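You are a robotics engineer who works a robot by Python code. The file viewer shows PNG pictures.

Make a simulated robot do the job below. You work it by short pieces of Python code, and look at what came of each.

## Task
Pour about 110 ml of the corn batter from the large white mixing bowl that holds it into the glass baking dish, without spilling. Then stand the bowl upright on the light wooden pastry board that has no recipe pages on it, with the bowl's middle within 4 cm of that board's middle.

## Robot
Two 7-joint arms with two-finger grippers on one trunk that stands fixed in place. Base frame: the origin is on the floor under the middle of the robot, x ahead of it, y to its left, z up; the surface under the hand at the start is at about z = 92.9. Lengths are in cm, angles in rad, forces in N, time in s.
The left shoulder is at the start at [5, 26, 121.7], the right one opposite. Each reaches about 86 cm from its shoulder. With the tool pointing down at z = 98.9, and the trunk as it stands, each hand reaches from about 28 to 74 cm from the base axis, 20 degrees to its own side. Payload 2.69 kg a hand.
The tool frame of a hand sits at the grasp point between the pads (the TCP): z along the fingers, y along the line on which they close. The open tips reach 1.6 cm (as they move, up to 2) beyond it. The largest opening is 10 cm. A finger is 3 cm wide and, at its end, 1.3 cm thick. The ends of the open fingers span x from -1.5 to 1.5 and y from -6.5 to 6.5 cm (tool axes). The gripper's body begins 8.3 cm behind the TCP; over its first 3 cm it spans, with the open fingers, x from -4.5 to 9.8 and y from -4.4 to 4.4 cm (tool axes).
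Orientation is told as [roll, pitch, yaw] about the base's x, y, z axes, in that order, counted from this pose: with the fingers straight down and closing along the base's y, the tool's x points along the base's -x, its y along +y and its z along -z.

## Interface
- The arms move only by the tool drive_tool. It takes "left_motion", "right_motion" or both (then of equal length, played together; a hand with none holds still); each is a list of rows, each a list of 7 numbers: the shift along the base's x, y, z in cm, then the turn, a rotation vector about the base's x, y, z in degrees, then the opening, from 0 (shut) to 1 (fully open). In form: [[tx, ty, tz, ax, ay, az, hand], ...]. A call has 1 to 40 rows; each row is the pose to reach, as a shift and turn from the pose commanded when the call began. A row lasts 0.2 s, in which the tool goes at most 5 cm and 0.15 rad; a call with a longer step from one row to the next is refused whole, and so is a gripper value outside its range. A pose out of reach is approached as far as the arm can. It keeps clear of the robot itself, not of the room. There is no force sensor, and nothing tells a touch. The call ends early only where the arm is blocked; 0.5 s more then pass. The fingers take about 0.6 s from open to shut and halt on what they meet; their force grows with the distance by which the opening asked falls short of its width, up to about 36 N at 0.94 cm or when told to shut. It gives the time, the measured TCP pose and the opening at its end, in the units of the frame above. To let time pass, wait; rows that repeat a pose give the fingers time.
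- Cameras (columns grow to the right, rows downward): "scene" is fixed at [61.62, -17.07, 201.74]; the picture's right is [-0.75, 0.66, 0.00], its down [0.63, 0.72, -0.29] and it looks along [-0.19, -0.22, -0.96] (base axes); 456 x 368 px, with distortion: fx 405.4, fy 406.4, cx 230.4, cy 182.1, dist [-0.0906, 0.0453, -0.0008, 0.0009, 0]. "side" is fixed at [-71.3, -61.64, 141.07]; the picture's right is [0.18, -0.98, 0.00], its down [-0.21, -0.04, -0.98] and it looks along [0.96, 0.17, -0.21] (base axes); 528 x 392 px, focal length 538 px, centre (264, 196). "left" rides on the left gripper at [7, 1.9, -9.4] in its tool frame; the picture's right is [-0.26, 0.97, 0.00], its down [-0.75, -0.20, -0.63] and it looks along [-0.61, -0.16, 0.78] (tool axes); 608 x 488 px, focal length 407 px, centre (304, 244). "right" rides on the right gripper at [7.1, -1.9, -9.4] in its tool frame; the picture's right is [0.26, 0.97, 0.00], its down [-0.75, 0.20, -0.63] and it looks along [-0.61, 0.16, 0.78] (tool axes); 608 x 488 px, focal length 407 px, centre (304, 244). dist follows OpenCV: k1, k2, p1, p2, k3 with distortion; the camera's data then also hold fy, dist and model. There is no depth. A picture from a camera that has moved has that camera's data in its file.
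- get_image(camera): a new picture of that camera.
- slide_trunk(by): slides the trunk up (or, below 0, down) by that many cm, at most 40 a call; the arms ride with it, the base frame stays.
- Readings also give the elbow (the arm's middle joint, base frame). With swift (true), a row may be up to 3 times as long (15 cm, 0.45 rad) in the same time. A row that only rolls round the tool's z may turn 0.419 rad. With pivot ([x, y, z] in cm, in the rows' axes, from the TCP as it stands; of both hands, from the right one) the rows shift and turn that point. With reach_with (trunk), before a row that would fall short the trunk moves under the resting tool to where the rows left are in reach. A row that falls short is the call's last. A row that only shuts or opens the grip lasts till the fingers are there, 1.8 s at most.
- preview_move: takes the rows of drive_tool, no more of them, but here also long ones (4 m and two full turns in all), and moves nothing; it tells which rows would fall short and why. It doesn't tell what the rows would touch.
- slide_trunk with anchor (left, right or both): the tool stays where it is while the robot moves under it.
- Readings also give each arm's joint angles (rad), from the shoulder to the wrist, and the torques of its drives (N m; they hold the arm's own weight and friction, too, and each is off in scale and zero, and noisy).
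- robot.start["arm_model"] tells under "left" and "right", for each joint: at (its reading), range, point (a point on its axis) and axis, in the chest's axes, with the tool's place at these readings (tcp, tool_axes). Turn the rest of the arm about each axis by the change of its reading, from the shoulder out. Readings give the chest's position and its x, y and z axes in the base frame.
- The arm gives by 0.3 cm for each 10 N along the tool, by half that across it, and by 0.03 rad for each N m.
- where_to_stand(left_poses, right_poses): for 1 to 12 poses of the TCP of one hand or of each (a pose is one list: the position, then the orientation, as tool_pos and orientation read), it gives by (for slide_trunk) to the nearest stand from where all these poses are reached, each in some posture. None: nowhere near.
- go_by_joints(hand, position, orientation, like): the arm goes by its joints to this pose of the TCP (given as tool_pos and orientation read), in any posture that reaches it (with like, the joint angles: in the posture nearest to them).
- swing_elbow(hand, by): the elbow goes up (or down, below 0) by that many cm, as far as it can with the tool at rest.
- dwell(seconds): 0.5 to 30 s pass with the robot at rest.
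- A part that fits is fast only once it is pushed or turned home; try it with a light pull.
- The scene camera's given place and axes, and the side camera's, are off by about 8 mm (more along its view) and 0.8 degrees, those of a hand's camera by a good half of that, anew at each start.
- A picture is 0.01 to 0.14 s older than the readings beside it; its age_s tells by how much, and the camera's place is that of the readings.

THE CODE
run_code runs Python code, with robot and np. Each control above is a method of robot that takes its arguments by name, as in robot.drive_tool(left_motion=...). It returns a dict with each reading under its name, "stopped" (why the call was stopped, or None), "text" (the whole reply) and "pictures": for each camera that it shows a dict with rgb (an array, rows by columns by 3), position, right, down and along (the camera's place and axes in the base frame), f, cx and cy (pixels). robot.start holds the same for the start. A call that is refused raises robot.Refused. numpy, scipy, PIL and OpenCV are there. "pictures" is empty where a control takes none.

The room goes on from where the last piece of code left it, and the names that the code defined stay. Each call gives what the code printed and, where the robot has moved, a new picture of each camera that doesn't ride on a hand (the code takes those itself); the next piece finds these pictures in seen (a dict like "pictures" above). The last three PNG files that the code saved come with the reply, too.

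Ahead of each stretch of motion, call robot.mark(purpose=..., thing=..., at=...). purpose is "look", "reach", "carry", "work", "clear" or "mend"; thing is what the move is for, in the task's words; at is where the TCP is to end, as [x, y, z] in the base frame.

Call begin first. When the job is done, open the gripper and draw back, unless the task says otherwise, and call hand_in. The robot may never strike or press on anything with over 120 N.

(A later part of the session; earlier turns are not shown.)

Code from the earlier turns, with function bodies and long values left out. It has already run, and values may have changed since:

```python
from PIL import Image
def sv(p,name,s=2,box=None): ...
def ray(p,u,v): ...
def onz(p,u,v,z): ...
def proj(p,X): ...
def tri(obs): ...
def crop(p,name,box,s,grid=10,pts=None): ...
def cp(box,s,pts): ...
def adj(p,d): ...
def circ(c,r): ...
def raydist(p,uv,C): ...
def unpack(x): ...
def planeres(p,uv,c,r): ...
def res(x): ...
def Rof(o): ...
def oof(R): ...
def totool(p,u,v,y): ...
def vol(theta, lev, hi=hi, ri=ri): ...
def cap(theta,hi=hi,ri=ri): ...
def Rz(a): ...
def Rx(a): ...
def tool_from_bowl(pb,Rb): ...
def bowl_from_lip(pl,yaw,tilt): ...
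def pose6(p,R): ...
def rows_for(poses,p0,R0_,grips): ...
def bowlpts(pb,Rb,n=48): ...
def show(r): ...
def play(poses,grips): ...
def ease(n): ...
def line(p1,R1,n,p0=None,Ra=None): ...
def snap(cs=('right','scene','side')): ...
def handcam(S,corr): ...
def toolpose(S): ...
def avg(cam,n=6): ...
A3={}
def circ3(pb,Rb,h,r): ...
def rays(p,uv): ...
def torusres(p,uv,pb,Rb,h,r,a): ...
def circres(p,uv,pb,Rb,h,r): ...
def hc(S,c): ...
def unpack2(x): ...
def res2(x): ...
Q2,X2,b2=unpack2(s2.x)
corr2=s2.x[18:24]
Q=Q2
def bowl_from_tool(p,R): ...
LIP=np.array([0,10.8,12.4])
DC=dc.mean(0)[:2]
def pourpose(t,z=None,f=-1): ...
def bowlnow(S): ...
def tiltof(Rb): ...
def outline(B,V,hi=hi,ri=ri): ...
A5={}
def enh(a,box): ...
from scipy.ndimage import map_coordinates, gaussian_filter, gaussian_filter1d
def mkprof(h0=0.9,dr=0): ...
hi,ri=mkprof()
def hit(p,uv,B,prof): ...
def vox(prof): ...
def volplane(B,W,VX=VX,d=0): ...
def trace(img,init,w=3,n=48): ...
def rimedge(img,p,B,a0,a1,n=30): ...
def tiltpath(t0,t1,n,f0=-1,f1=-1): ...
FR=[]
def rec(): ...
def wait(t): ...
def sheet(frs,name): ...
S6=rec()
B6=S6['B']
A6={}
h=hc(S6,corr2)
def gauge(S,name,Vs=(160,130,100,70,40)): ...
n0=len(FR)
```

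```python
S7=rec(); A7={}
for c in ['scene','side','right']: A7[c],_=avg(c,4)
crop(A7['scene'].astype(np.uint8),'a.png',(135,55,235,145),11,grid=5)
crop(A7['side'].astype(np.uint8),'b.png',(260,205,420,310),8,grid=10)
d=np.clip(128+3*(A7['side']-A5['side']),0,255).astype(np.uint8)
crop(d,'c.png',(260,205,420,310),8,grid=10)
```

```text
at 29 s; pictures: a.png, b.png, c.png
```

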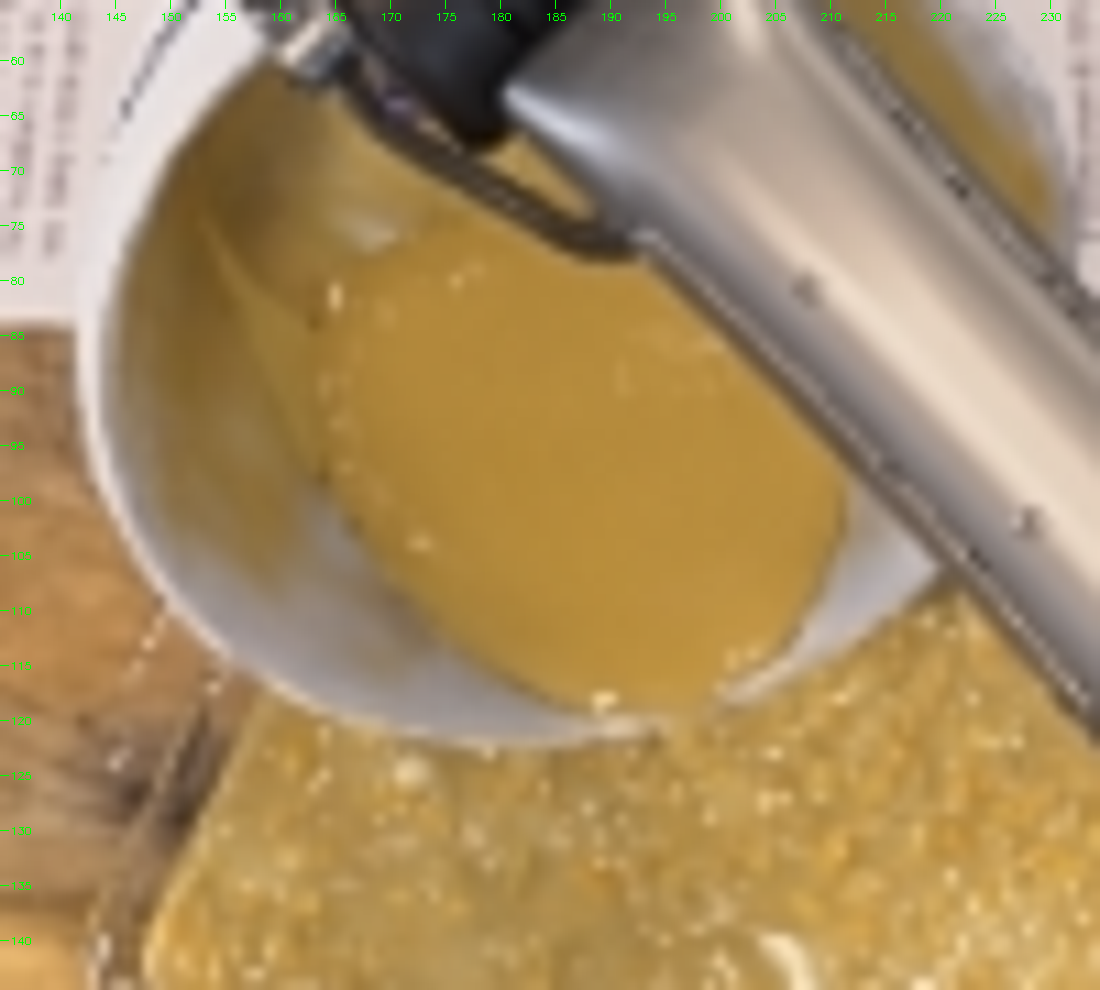

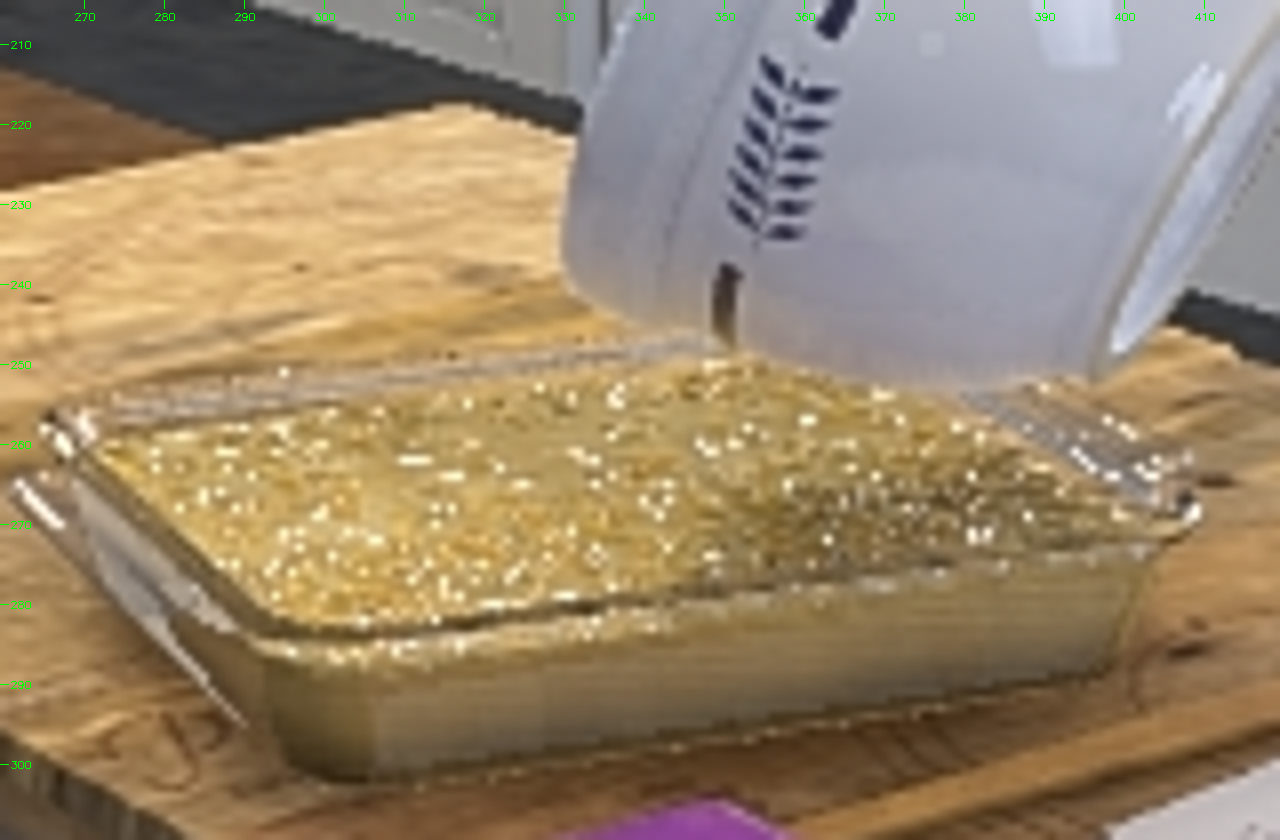

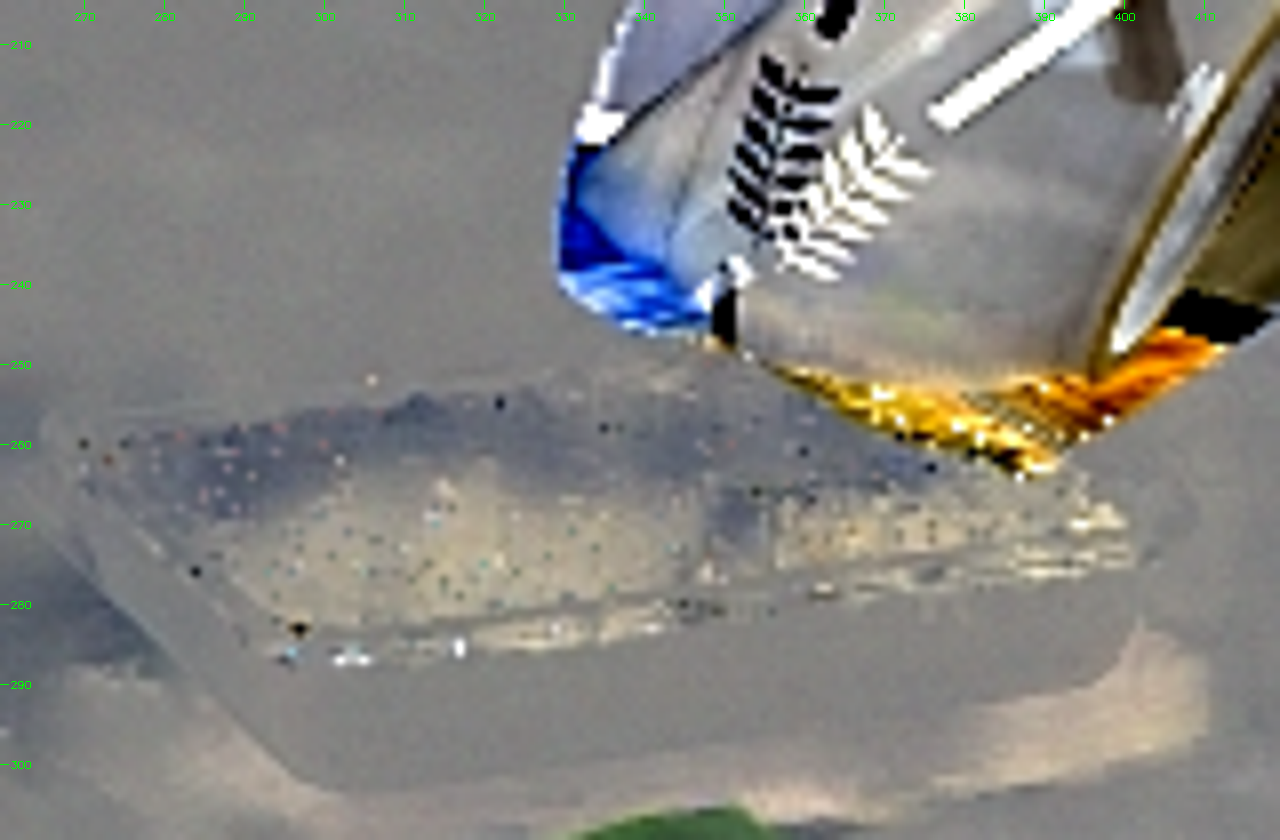

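```python
r=play(tiltpath(68,72,5),0.0); TILT=72.
n0=len(FR); rec()
for i in range(2): wait(.6); rec()
sheet(FR[n0:],'a.png')
crop(FR[-1]['side'],'b.png',(260,205,420,310),8,grid=10)
for S in FR[n0:]: print(S['time'],tiltof(S['B'][1]),S['B'][0]+S['B'][1]@LIP,S['r']['right_joint torques'])
```

```text
t 30.4 stop None pos [36.38, -68.65, 125.54] ori [-0.747, 0.006, -0.363] gap 0.74 
 q [1.847, -0.091, 1.344, 1.503, 0.969, 1.161, 2.051] tau [20.55, -3.7, -14.57, -3.5, -1.35, -1.95, 0.02] elbow [36.71, -24.93, 131.73] chest [0.07, -0.15, 122.49]
 cmd [ 36.52 -68.54 125.65] [-0.746  0.007 -0.364]
30.4 72.14181444069226 [ 39.5589236  -57.77833663 107.35095967] [20.55, -3.7, -14.57, -3.5, -1.35, -1.95, 0.02]
31.1 72.09471148372461 [ 39.58046518 -57.77536857 107.3845694 ] [20.01, -3.25, -14.42, -3.54, -1.31, -1.95, -0.02]
31.7 72.08594699771713 [ 39.5732868  -57.77288348 107.38574895] [20.25, -4.17, -14.57, -3.55, -1.36, -1.97, 0.02]
at 32 s; pictures: scene, side, a.png, b.png
```

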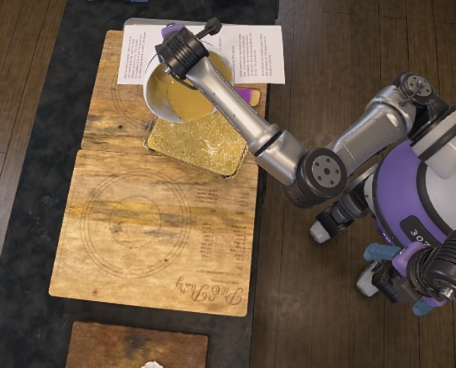

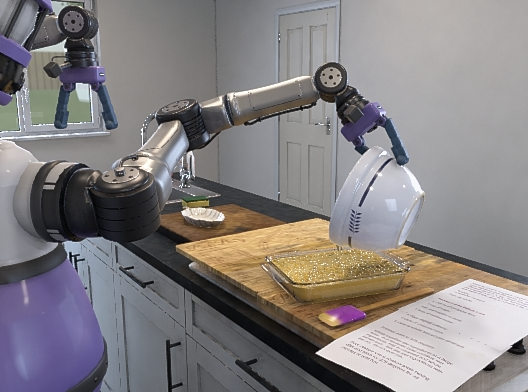

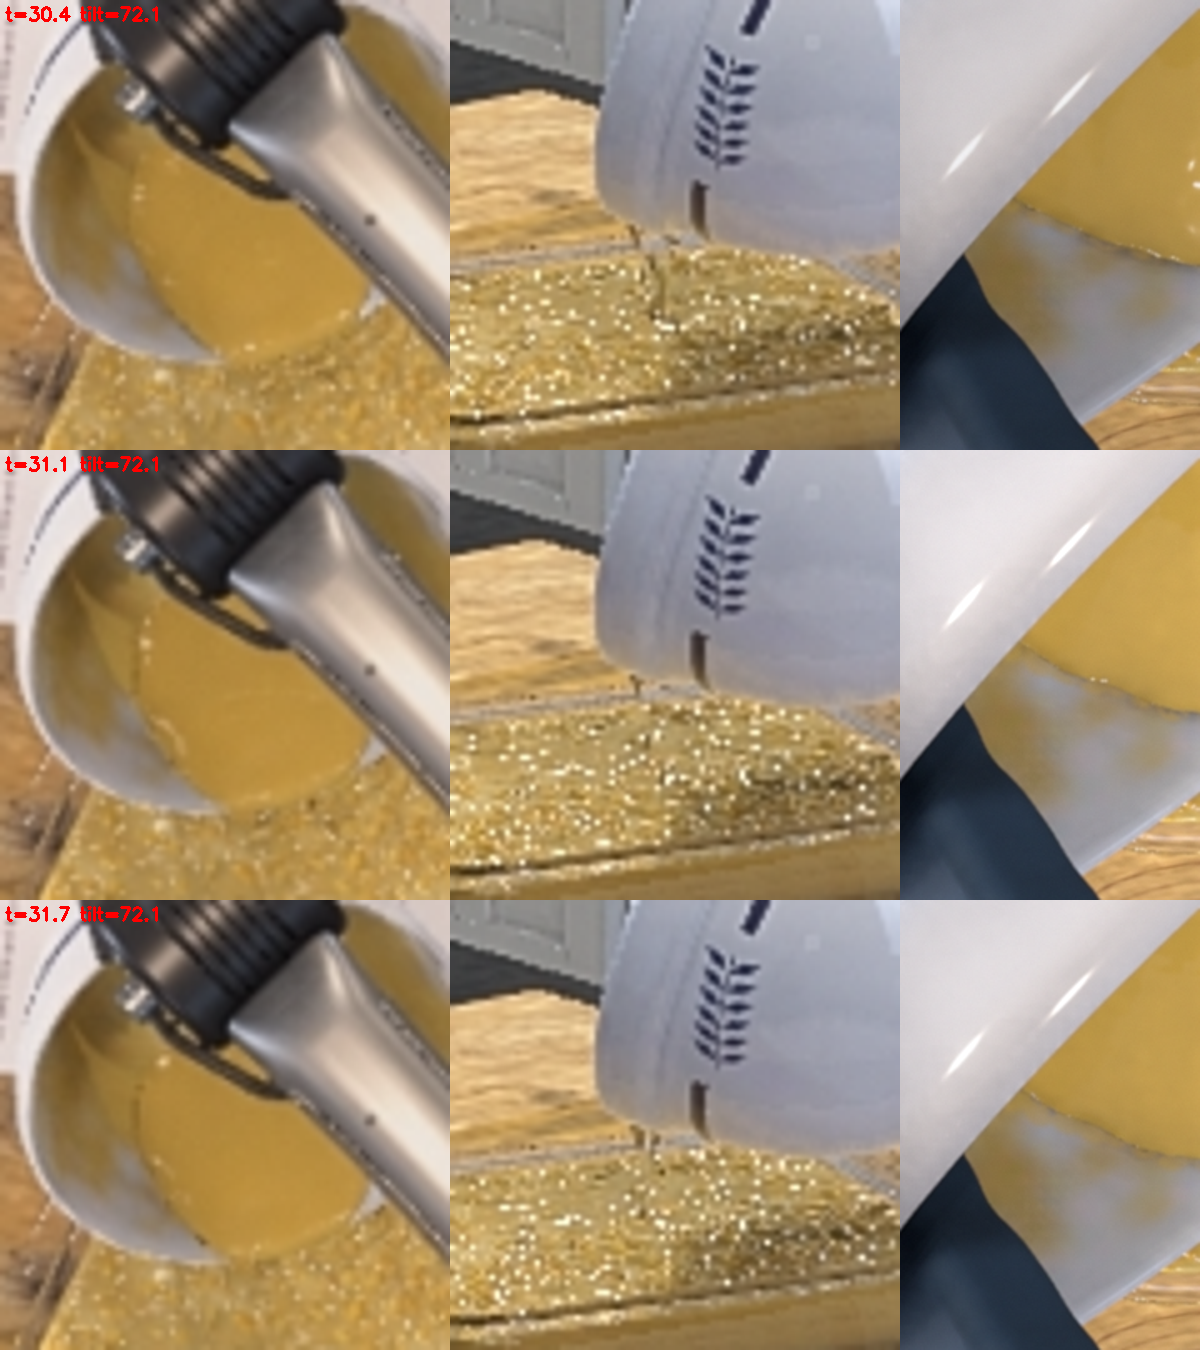

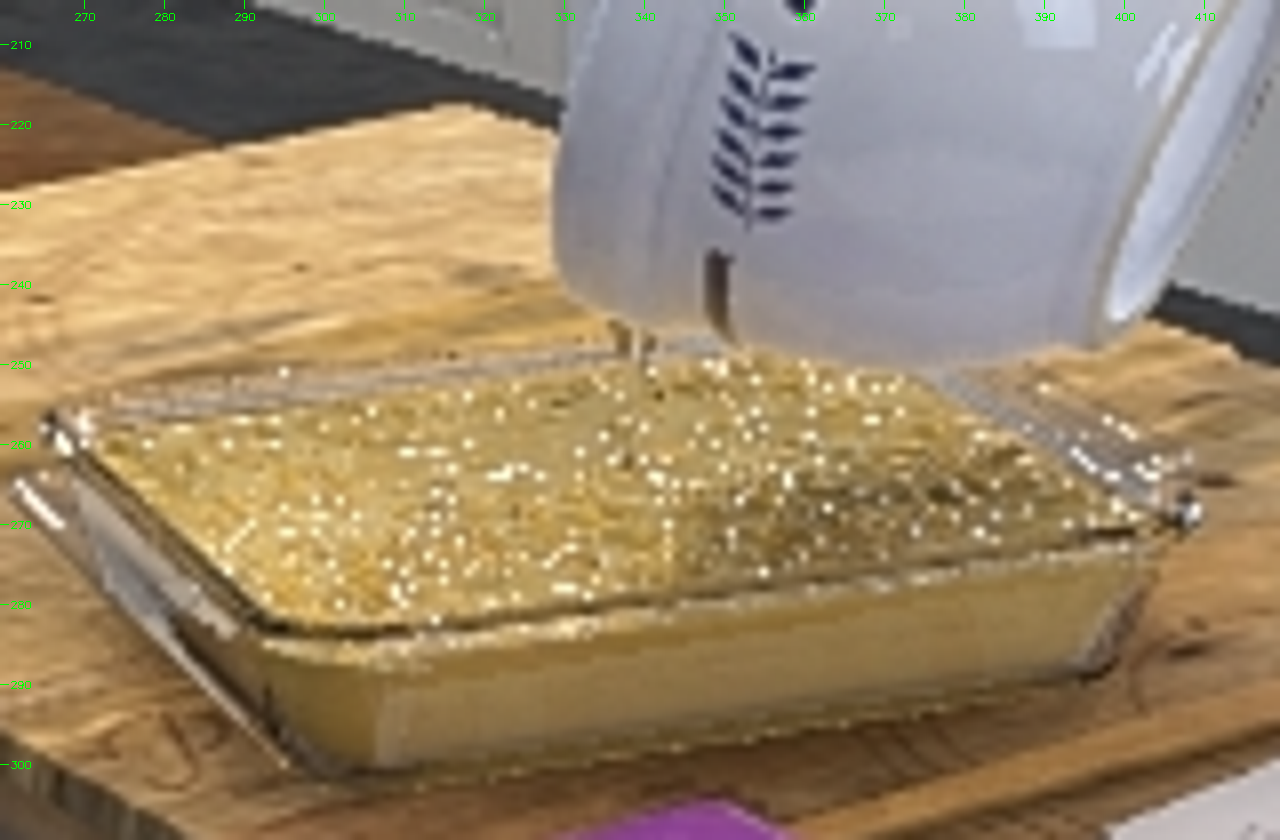

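```python
S8=rec()
ims=[]
for S in FR[-4:]:
    gauge(S,'tmp.png',Vs=(130,100,70,40,20)); ims.append(np.array(Image.open('tmp.png'))[150:850,100:])
import os; os.remove('tmp.png')
Image.fromarray(np.vstack([np.hstack(ims[:2]),np.hstack(ims[2:])])).save('a.png')
crop(S8['side'],'b.png',(260,205,420,310),8,grid=10)
crop(S8['scene'],'c.png',(135,55,265,185),8,grid=5)
```

```text
at 35 s; pictures: a.png, b.png, c.png
```

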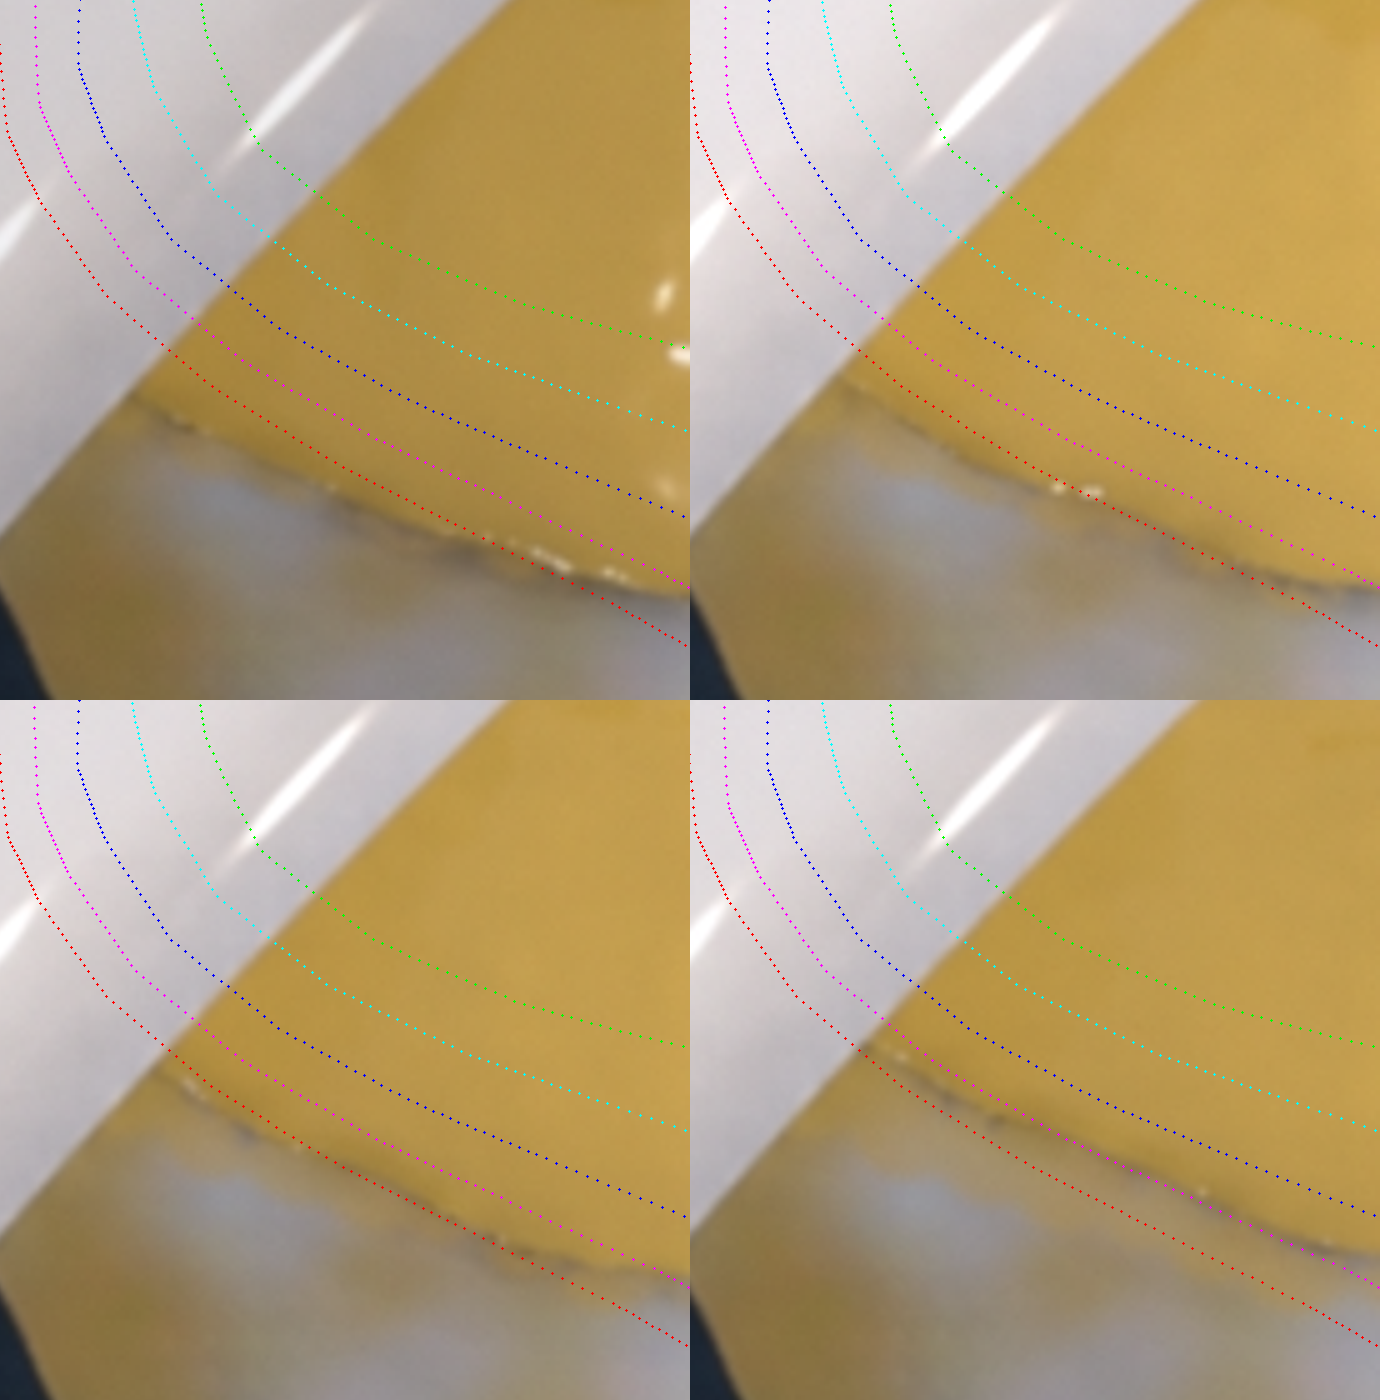

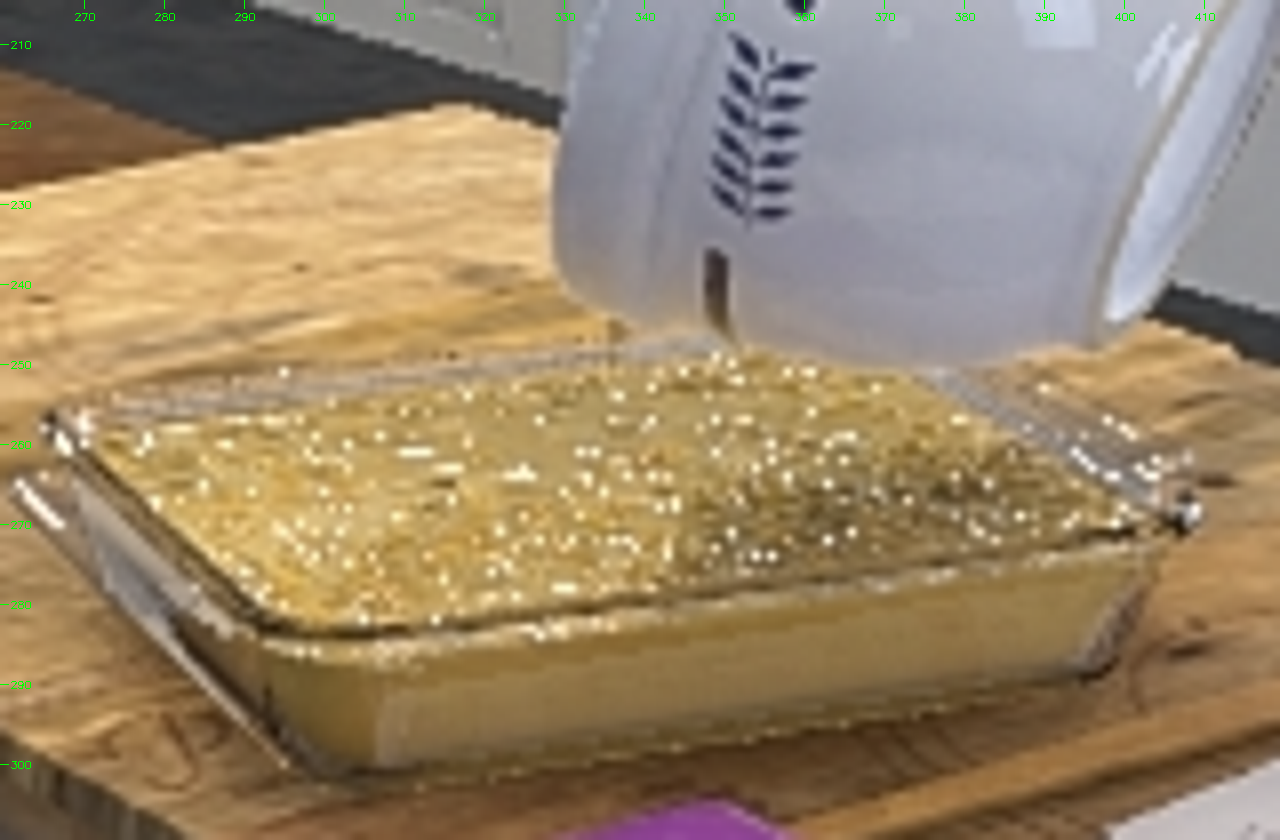

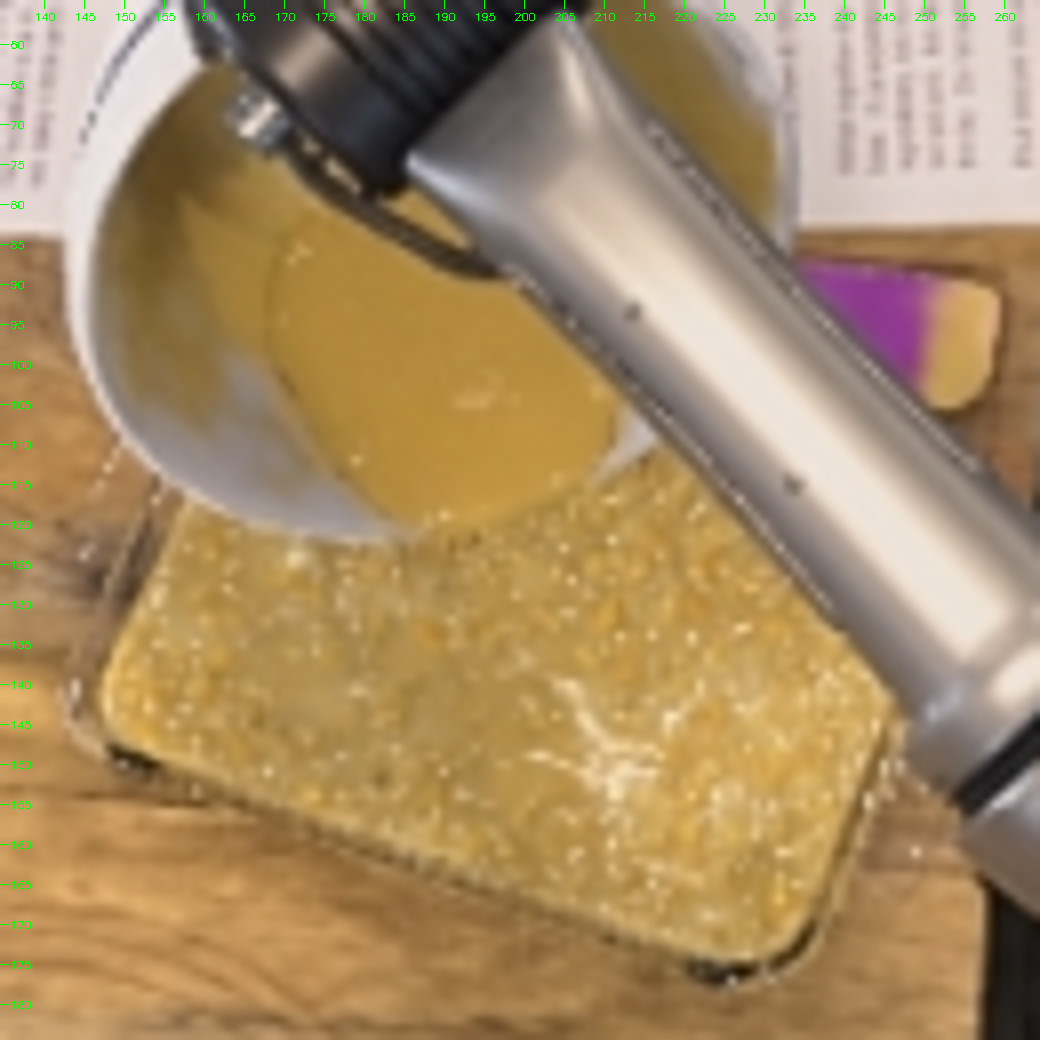

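```python
S9=rec()
def gauge_auto(img,S):
    h=hc(S,corr2); G=gaussian_filter(img.astype(float)[...,0]+img[...,1],1.0); Vs=np.arange(20,200,10); cols=np.arange(525,590,3); rows=[]
    for V in Vs:
        q=proj(h,outline(S['B'],V,hi,ri)); q=q[(q[:,0]>500)&(q[:,0]<620)&(q[:,1]>190)&(q[:,1]<400)]; q=q[np.argsort(q[:,0])]; rows.append(np.interp(cols,q[:,0],q[:,1]))
    rows=np.array(rows); Vf=np.arange(20,190,1.); rr=np.array([np.interp(Vf,Vs,rows[:,j]) for j in range(len(cols))]).T
    f=lambda d: map_coordinates(G,[rr+d,np.broadcast_to(cols,rr.shape)],order=1).mean(1)
    sc=f(-2.5)-f(1.0); return Vf[sc.argmax()],round(sc.max(),1)
def level_img(cam,img,z,ext=(-10,10,-6.5,6.5)):
    e1=np.array([-.5,.866]); e2=np.array([.866,.5])
    a,b_=np.meshgrid(np.arange(ext[0],ext[1],.15),np.arange(ext[2],ext[3],.15)); W=np.c_[DC+a.reshape(-1,1)*e1+b_.reshape(-1,1)*e2,np.full(a.size,z)]
    q=proj(Q[cam],W); I=img.astype(float); C=(I[...,0]-I[...,1])/(I[...,0]+I[...,1]); 
    m=map_coordinates(C,[q[:,1],q[:,0]],order=3).reshape(a.shape); return gaussian_filter(m,1)-gaussian_filter(m,8)
def rise(cam,img,ref,ext):
    r0=level_img(cam,ref,102.,ext); dz=np.arange(-.3,.7,.05); cc=[np.corrcoef(r0.ravel(),level_img(cam,img,102+d,ext).ravel())[0,1] for d in dz]
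    i=int(np.clip(np.argmax(cc),2,len(dz)-3)); k=np.polyfit(dz[i-2:i+3],cc[i-2:i+3],2); return round(-k[1]/2/k[0],3),round(max(cc),2)
for S in [S6]+FR[-5:]:
    print(S['time'],gauge_auto(S['right']['rgb'],S),'side',rise('side',S['side']['rgb'],A7['side'],(-2,10,-3,7)),'scene',rise('scene',S['scene']['rgb'],A7['scene'],(-6,7,2.5,7.5)))
gauge(S9,'a.png',Vs=(130,100,70,40,20))
```

```text
code27:13: RuntimeWarning: invalid value encountered in divide
  q=proj(Q[cam],W); I=img.astype(float); C=(I[...,0]-I[...,1])/(I[...,0]+I[...,1]);
20.8 (np.float64(165.0), np.float64(20.1)) side (np.float64(nan), np.float64(nan)) scene (np.float64(-0.027), np.float64(0.97))
30.4 (np.float64(129.0), np.float64(24.7)) side (np.float64(nan), np.float64(nan)) scene (np.float64(0.004), np.float64(0.95))
31.1 (np.float64(123.0), np.float64(20.5)) side (np.float64(nan), np.float64(nan)) scene (np.float64(0.086), np.float64(0.94))
31.7 (np.float64(121.0), np.float64(20.3)) side (np.float64(nan), np.float64(nan)) scene (np.float64(0.087), np.float64(0.93))
31.7 (np.float64(96.0), np.float64(23.0)) side (np.float64(nan), np.float64(nan)) scene (np.float64(0.11), np.float64(0.92))
31.7 (np.float64(90.0), np.float64(25.1)) side (np.float64(nan), np.float64(nan)) scene (np.float64(0.078), np.float64(0.91))
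at 37 s; pictures: a.png
```

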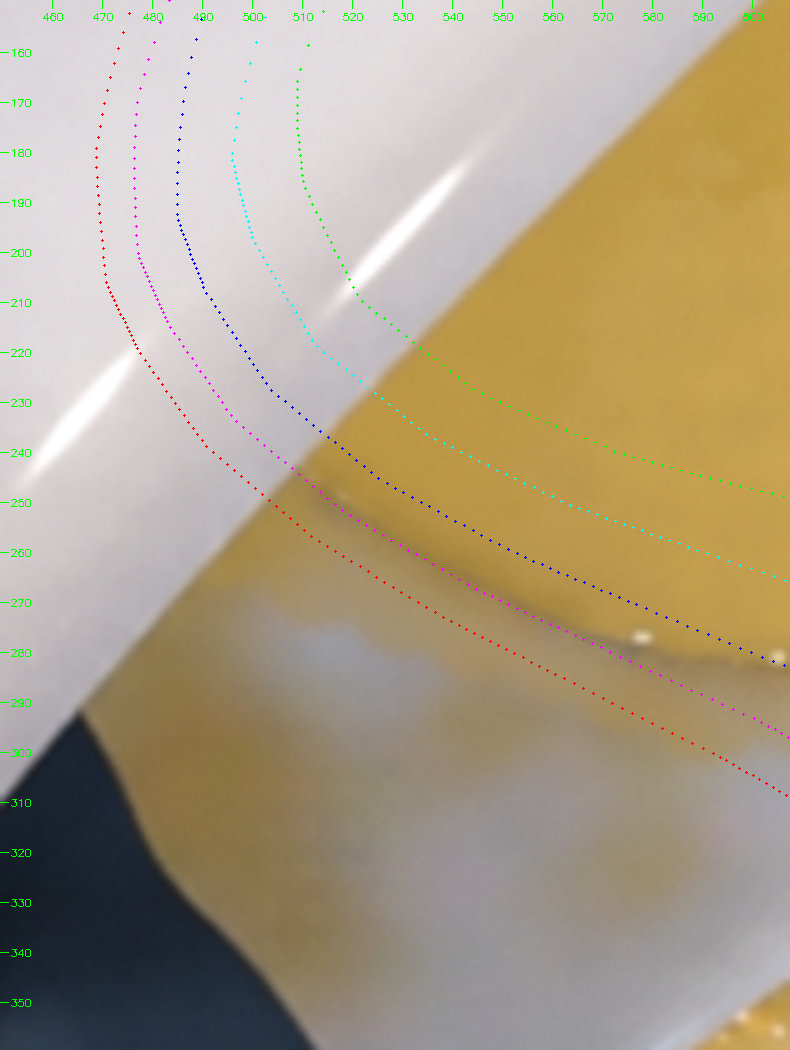

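```python
S10=rec(); A10={}
for c in ['scene','side','right']: A10[c],_=avg(c,3)
def level_img(cam,img,z,ext=(-10,10,-6.5,6.5)):
    e1=np.array([-.5,.866]); e2=np.array([.866,.5])
    a,b_=np.meshgrid(np.arange(ext[0],ext[1],.15),np.arange(ext[2],ext[3],.15)); W=np.c_[DC+a.reshape(-1,1)*e1+b_.reshape(-1,1)*e2,np.full(a.size,z)]
    q=proj(Q[cam],W); I=img.astype(float); C=(I[...,0]-I[...,1])/(I[...,0]+I[...,1]+1)
    m=map_coordinates(C,[q[:,1],q[:,0]],order=3).reshape(a.shape); return gaussian_filter(m,1)-gaussian_filter(m,8)
for S in [S6]+FR[-6:]+[{**S10,'side':{'rgb':A10['side']},'scene':{'rgb':A10['scene']},'right':{**S10['right'],'rgb':A10['right']}}]:
    print(S['time'],gauge_auto(S['right']['rgb'],S),'side',rise('side',S['side']['rgb'],A7['side'],(-2,10,-5,7)),rise('side',S['side']['rgb'],A7['side'],(3,11,-7,7)),'scene',rise('scene',S['scene']['rgb'],A7['scene'],(-6,7,2.5,7.5)))
def stack(ims,box,s,name):
    Image.fromarray(np.vstack([np.array(Image.fromarray(np.clip(i,0,255).astype(np.uint8)).crop(box).resize(((box[2]-box[0])*s,(box[3]-box[1])*s),Image.BICUBIC)) for i in ims])).save(name)
stack([A7['side'],FR[-6]['side']['rgb'],A10['side']],(260,240,415,305),8,'a.png')
gauge(S10,'b.png',Vs=(130,100,70,40,20))
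crop(A10['scene'].astype(np.uint8),'c.png',(135,55,235,145),11,grid=5,pts=[(proj(Q['scene'],outline(S10['B'],90,hi,ri)),(255,0,0))])
```

```text
20.8 (np.float64(165.0), np.float64(20.1)) side (np.float64(0.0), np.float64(0.99)) (np.float64(0.003), np.float64(0.99)) scene (np.float64(-0.027), np.float64(0.97))
30.4 (np.float64(129.0), np.float64(24.7)) side (np.float64(0.061), np.float64(0.48)) (np.float64(0.034), np.float64(0.5)) scene (np.float64(0.004), np.float64(0.95))
31.1 (np.float64(123.0), np.float64(20.5)) side (np.float64(0.11), np.float64(0.46)) (np.float64(0.073), np.float64(0.54)) scene (np.float64(0.086), np.float64(0.94))
31.7 (np.float64(121.0), np.float64(20.3)) side (np.float64(0.184), np.float64(0.52)) (np.float64(0.168), np.float64(0.51)) scene (np.float64(0.087), np.float64(0.93))
31.7 (np.float64(96.0), np.float64(23.0)) side (np.float64(0.222), np.float64(0.61)) (np.float64(0.199), np.float64(0.63)) scene (np.float64(0.11), np.float64(0.92))
31.7 (np.float64(90.0), np.float64(25.1)) side (np.float64(0.232), np.float64(0.78)) (np.float64(0.222), np.float64(0.75)) scene (np.float64(0.078), np.float64(0.91))
31.7 (np.float64(69.0), np.float64(15.2)) side (np.float64(0.23), np.float64(0.83)) (np.float64(0.224), np.float64(0.76)) scene (np.float64(0.133), np.float64(0.9))
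31.7 (np.float64(70.0), np.float64(17.4)) side (np.float64(0.228), np.float64(0.83)) (np.float64(0.223), np.float64(0.77)) scene (np.float64(0.128), np.float64(0.91))
at 40 s; pictures: a.png, b.png, c.png
```

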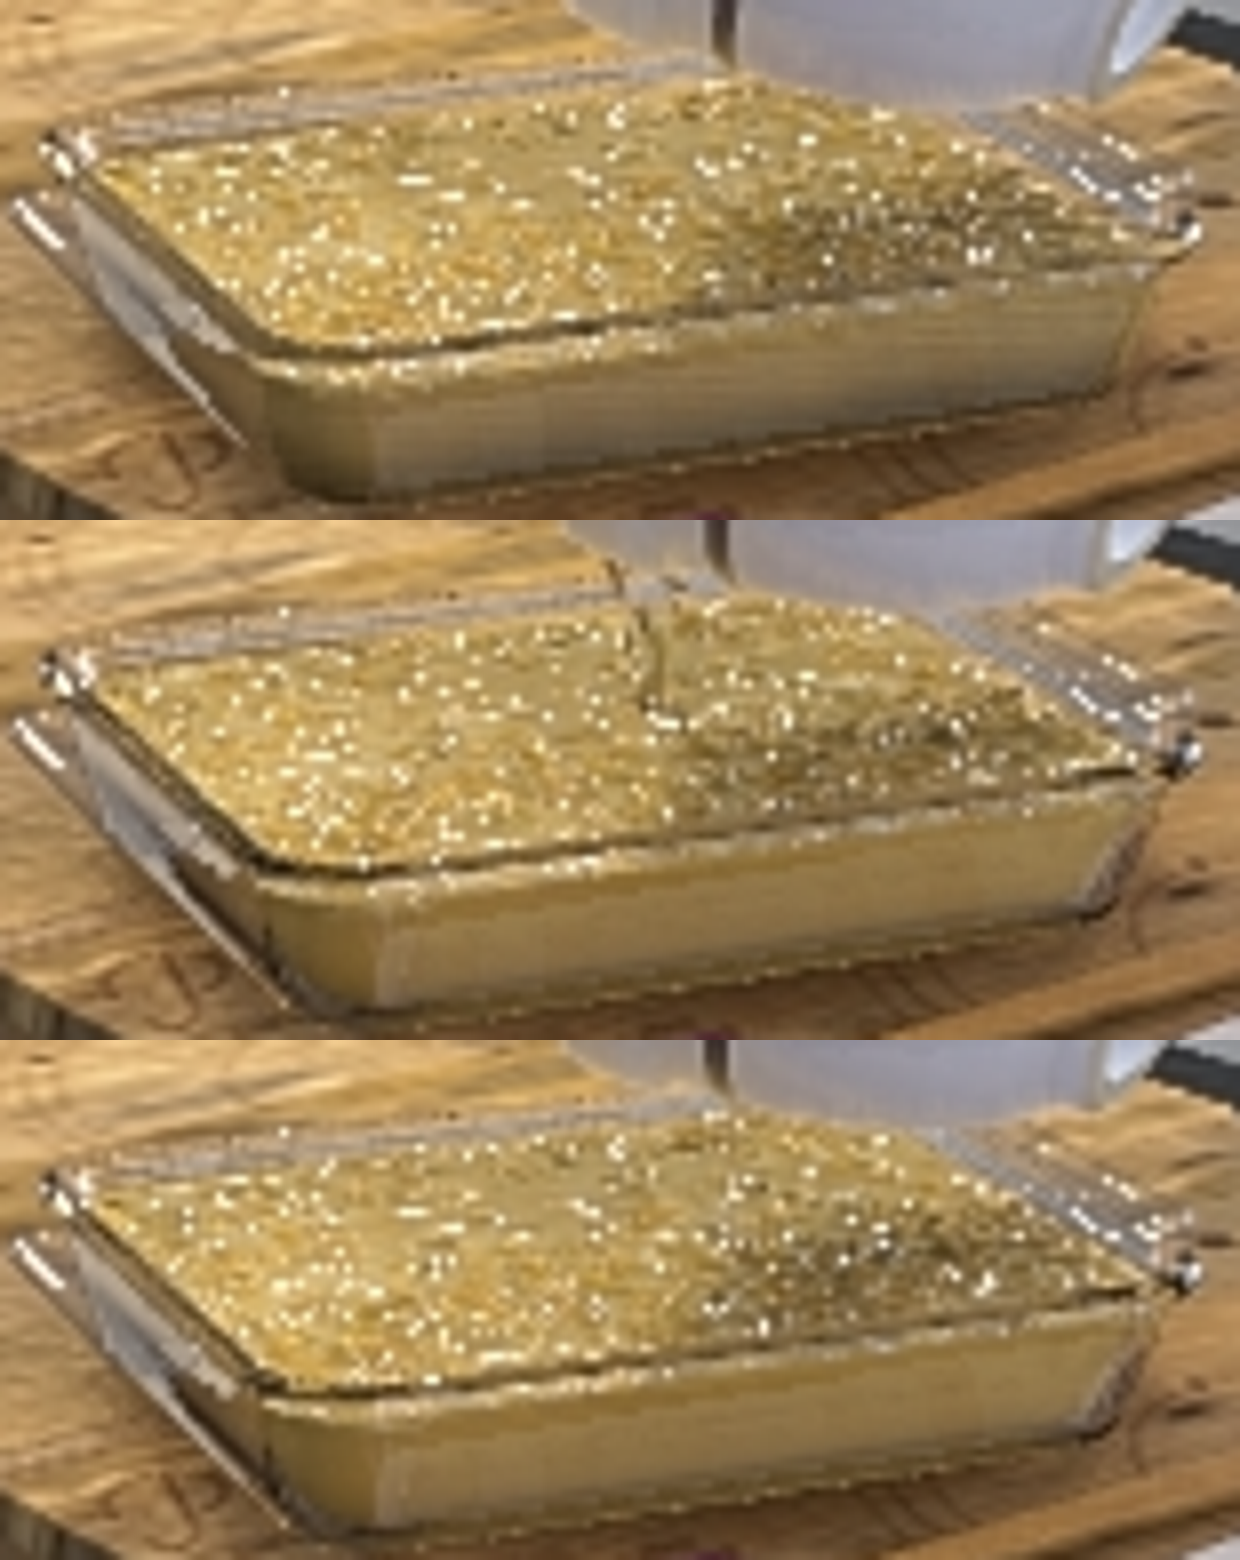

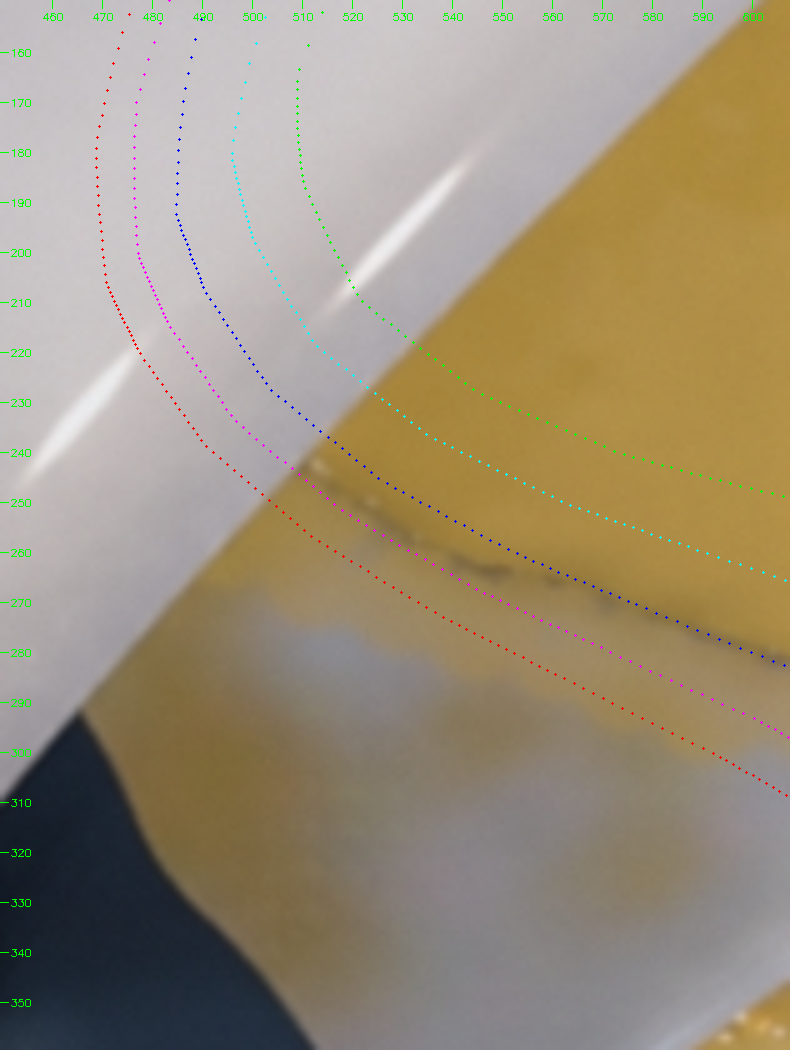

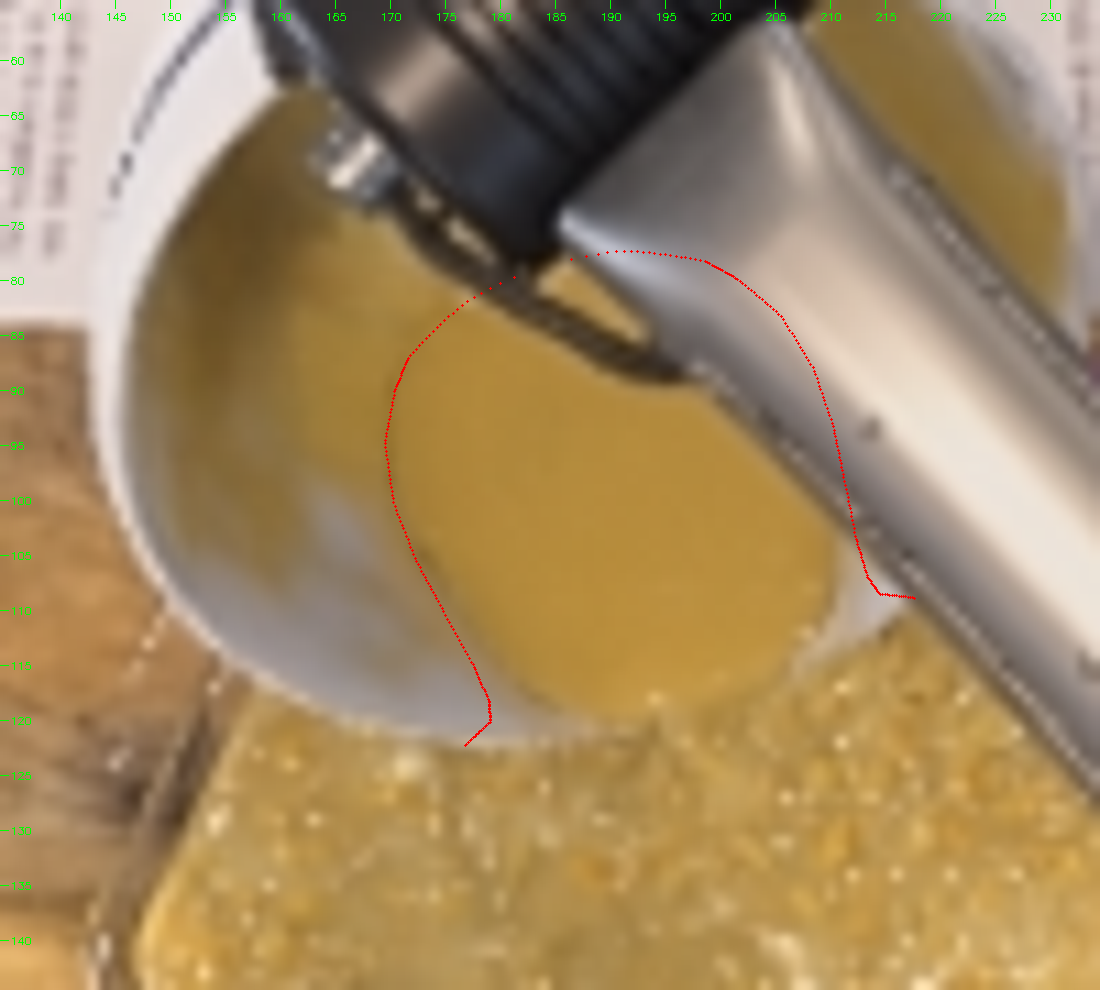

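```python
S11=rec()
def feat(img,kind):
    I=img.astype(float)+1
    if kind==0: return (I[...,0]-I[...,1])/(I[...,0]+I[...,1])
    if kind==1: return (I[...,1]-I[...,2])/(I[...,2]+I[...,1])
    if kind==2: return np.log(np.minimum(I.mean(2),185))
def rise2(cam,img,ref,ext,kind,sig):
    e1=np.array([-.5,.866]); e2=np.array([.866,.5])
    a,b_=np.meshgrid(np.arange(ext[0],ext[1],.15),np.arange(ext[2],ext[3],.15)); XY=DC+a.reshape(-1,1)*e1+b_.reshape(-1,1)*e2
    def prep(i): 
        f=feat(i,kind); return gaussian_filter(f,sig)-gaussian_filter(f,(sig*3+0,6))
    f0,f1=prep(ref),prep(img)
    def smp(f,z): q=proj(Q[cam],np.c_[XY,np.full(len(XY),z)]); return map_coordinates(f,[q[:,1],q[:,0]],order=3)
    r0=smp(f0,102.); dz=np.arange(-.2,.6,.05); cc=[np.corrcoef(r0,smp(f1,102+d))[0,1] for d in dz]
    i=int(np.clip(np.argmax(cc),2,len(dz)-3)); k=np.polyfit(dz[i-2:i+3],cc[i-2:i+3],2); return '%.3f(%.2f)'%(-k[1]/2/k[0],max(cc))
# slanted far edge of the batter against the glass, side view
def faredge(img):
    I=img.astype(float)+1; C=(I[...,0]-I[...,2])/(I[...,0]+I[...,2]); xs_=np.arange(282,332); y0=258.0+(xs_-282)*(-0.112)
    d=np.arange(-4,4,.1); pr=np.array([map_coordinates(C,[y0+t,xs_],order=1).mean() for t in d]); lo=pr[:45].min(); hi_=pr[-15:].mean(); i=pr[:45].argmin()
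    j=i+np.argmax(pr[i:]>(lo+hi_)/2); return round(float(np.interp((lo+hi_)/2,pr[j-1:j+1],d[j-1:j+1])),2)
print('ref edge',faredge(A7['side']),faredge(A3['side']))
for S in FR[-7:]:
    im=S['side']['rgb']
    print(gauge_auto(S['right']['rgb'],S)[0],faredge(im),[rise2('side',im,A7['side'],(-1,9,-4.5,5.5),k,s_) for k,s_ in [(0,.8),(0,1.3),(1,.8),(2,.8)]],[rise2('scene',S['scene']['rgb'],A7['scene'],(-8,7,2.5,7),k,s_) for k,s_ in [(0,1.),(1,1.),(2,1.)]])
gauge(S11,'a.png',Vs=(130,100,70,40,20))
crop(S11['side'],'b.png',(260,205,420,310),8,grid=10)
```

```text
ref edge -1.25 -1.23
129.0 -1.36 ['0.131(0.51)', '0.179(0.65)', '0.167(0.58)', '0.086(0.56)'] ['0.003(0.96)', '0.031(0.97)', '0.004(0.96)']
123.0 -1.37 ['0.131(0.55)', '0.132(0.66)', '0.139(0.51)', '0.126(0.49)'] ['0.129(0.96)', '0.065(0.96)', '0.048(0.94)']
121.0 -1.38 ['0.157(0.65)', '0.185(0.76)', '0.188(0.67)', '0.166(0.57)'] ['0.132(0.95)', '0.106(0.95)', '0.082(0.93)']
96.0 -1.35 ['0.202(0.67)', '0.190(0.77)', '0.223(0.65)', '0.238(0.58)'] ['0.169(0.95)', '0.151(0.93)', '0.115(0.92)']
90.0 -1.33 ['0.222(0.81)', '0.225(0.86)', '0.243(0.81)', '0.237(0.75)'] ['0.105(0.94)', '0.190(0.93)', '0.126(0.92)']
69.0 -1.14 ['0.217(0.87)', '0.218(0.90)', '0.224(0.88)', '0.231(0.84)'] ['0.173(0.93)', '0.177(0.92)', '0.144(0.91)']
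65.0 -1.07 ['0.220(0.74)', '0.241(0.80)', '0.229(0.71)', '0.237(0.74)'] ['0.135(0.94)', '0.200(0.92)', '0.141(0.91)']
at 43 s; pictures: a.png, b.png
```

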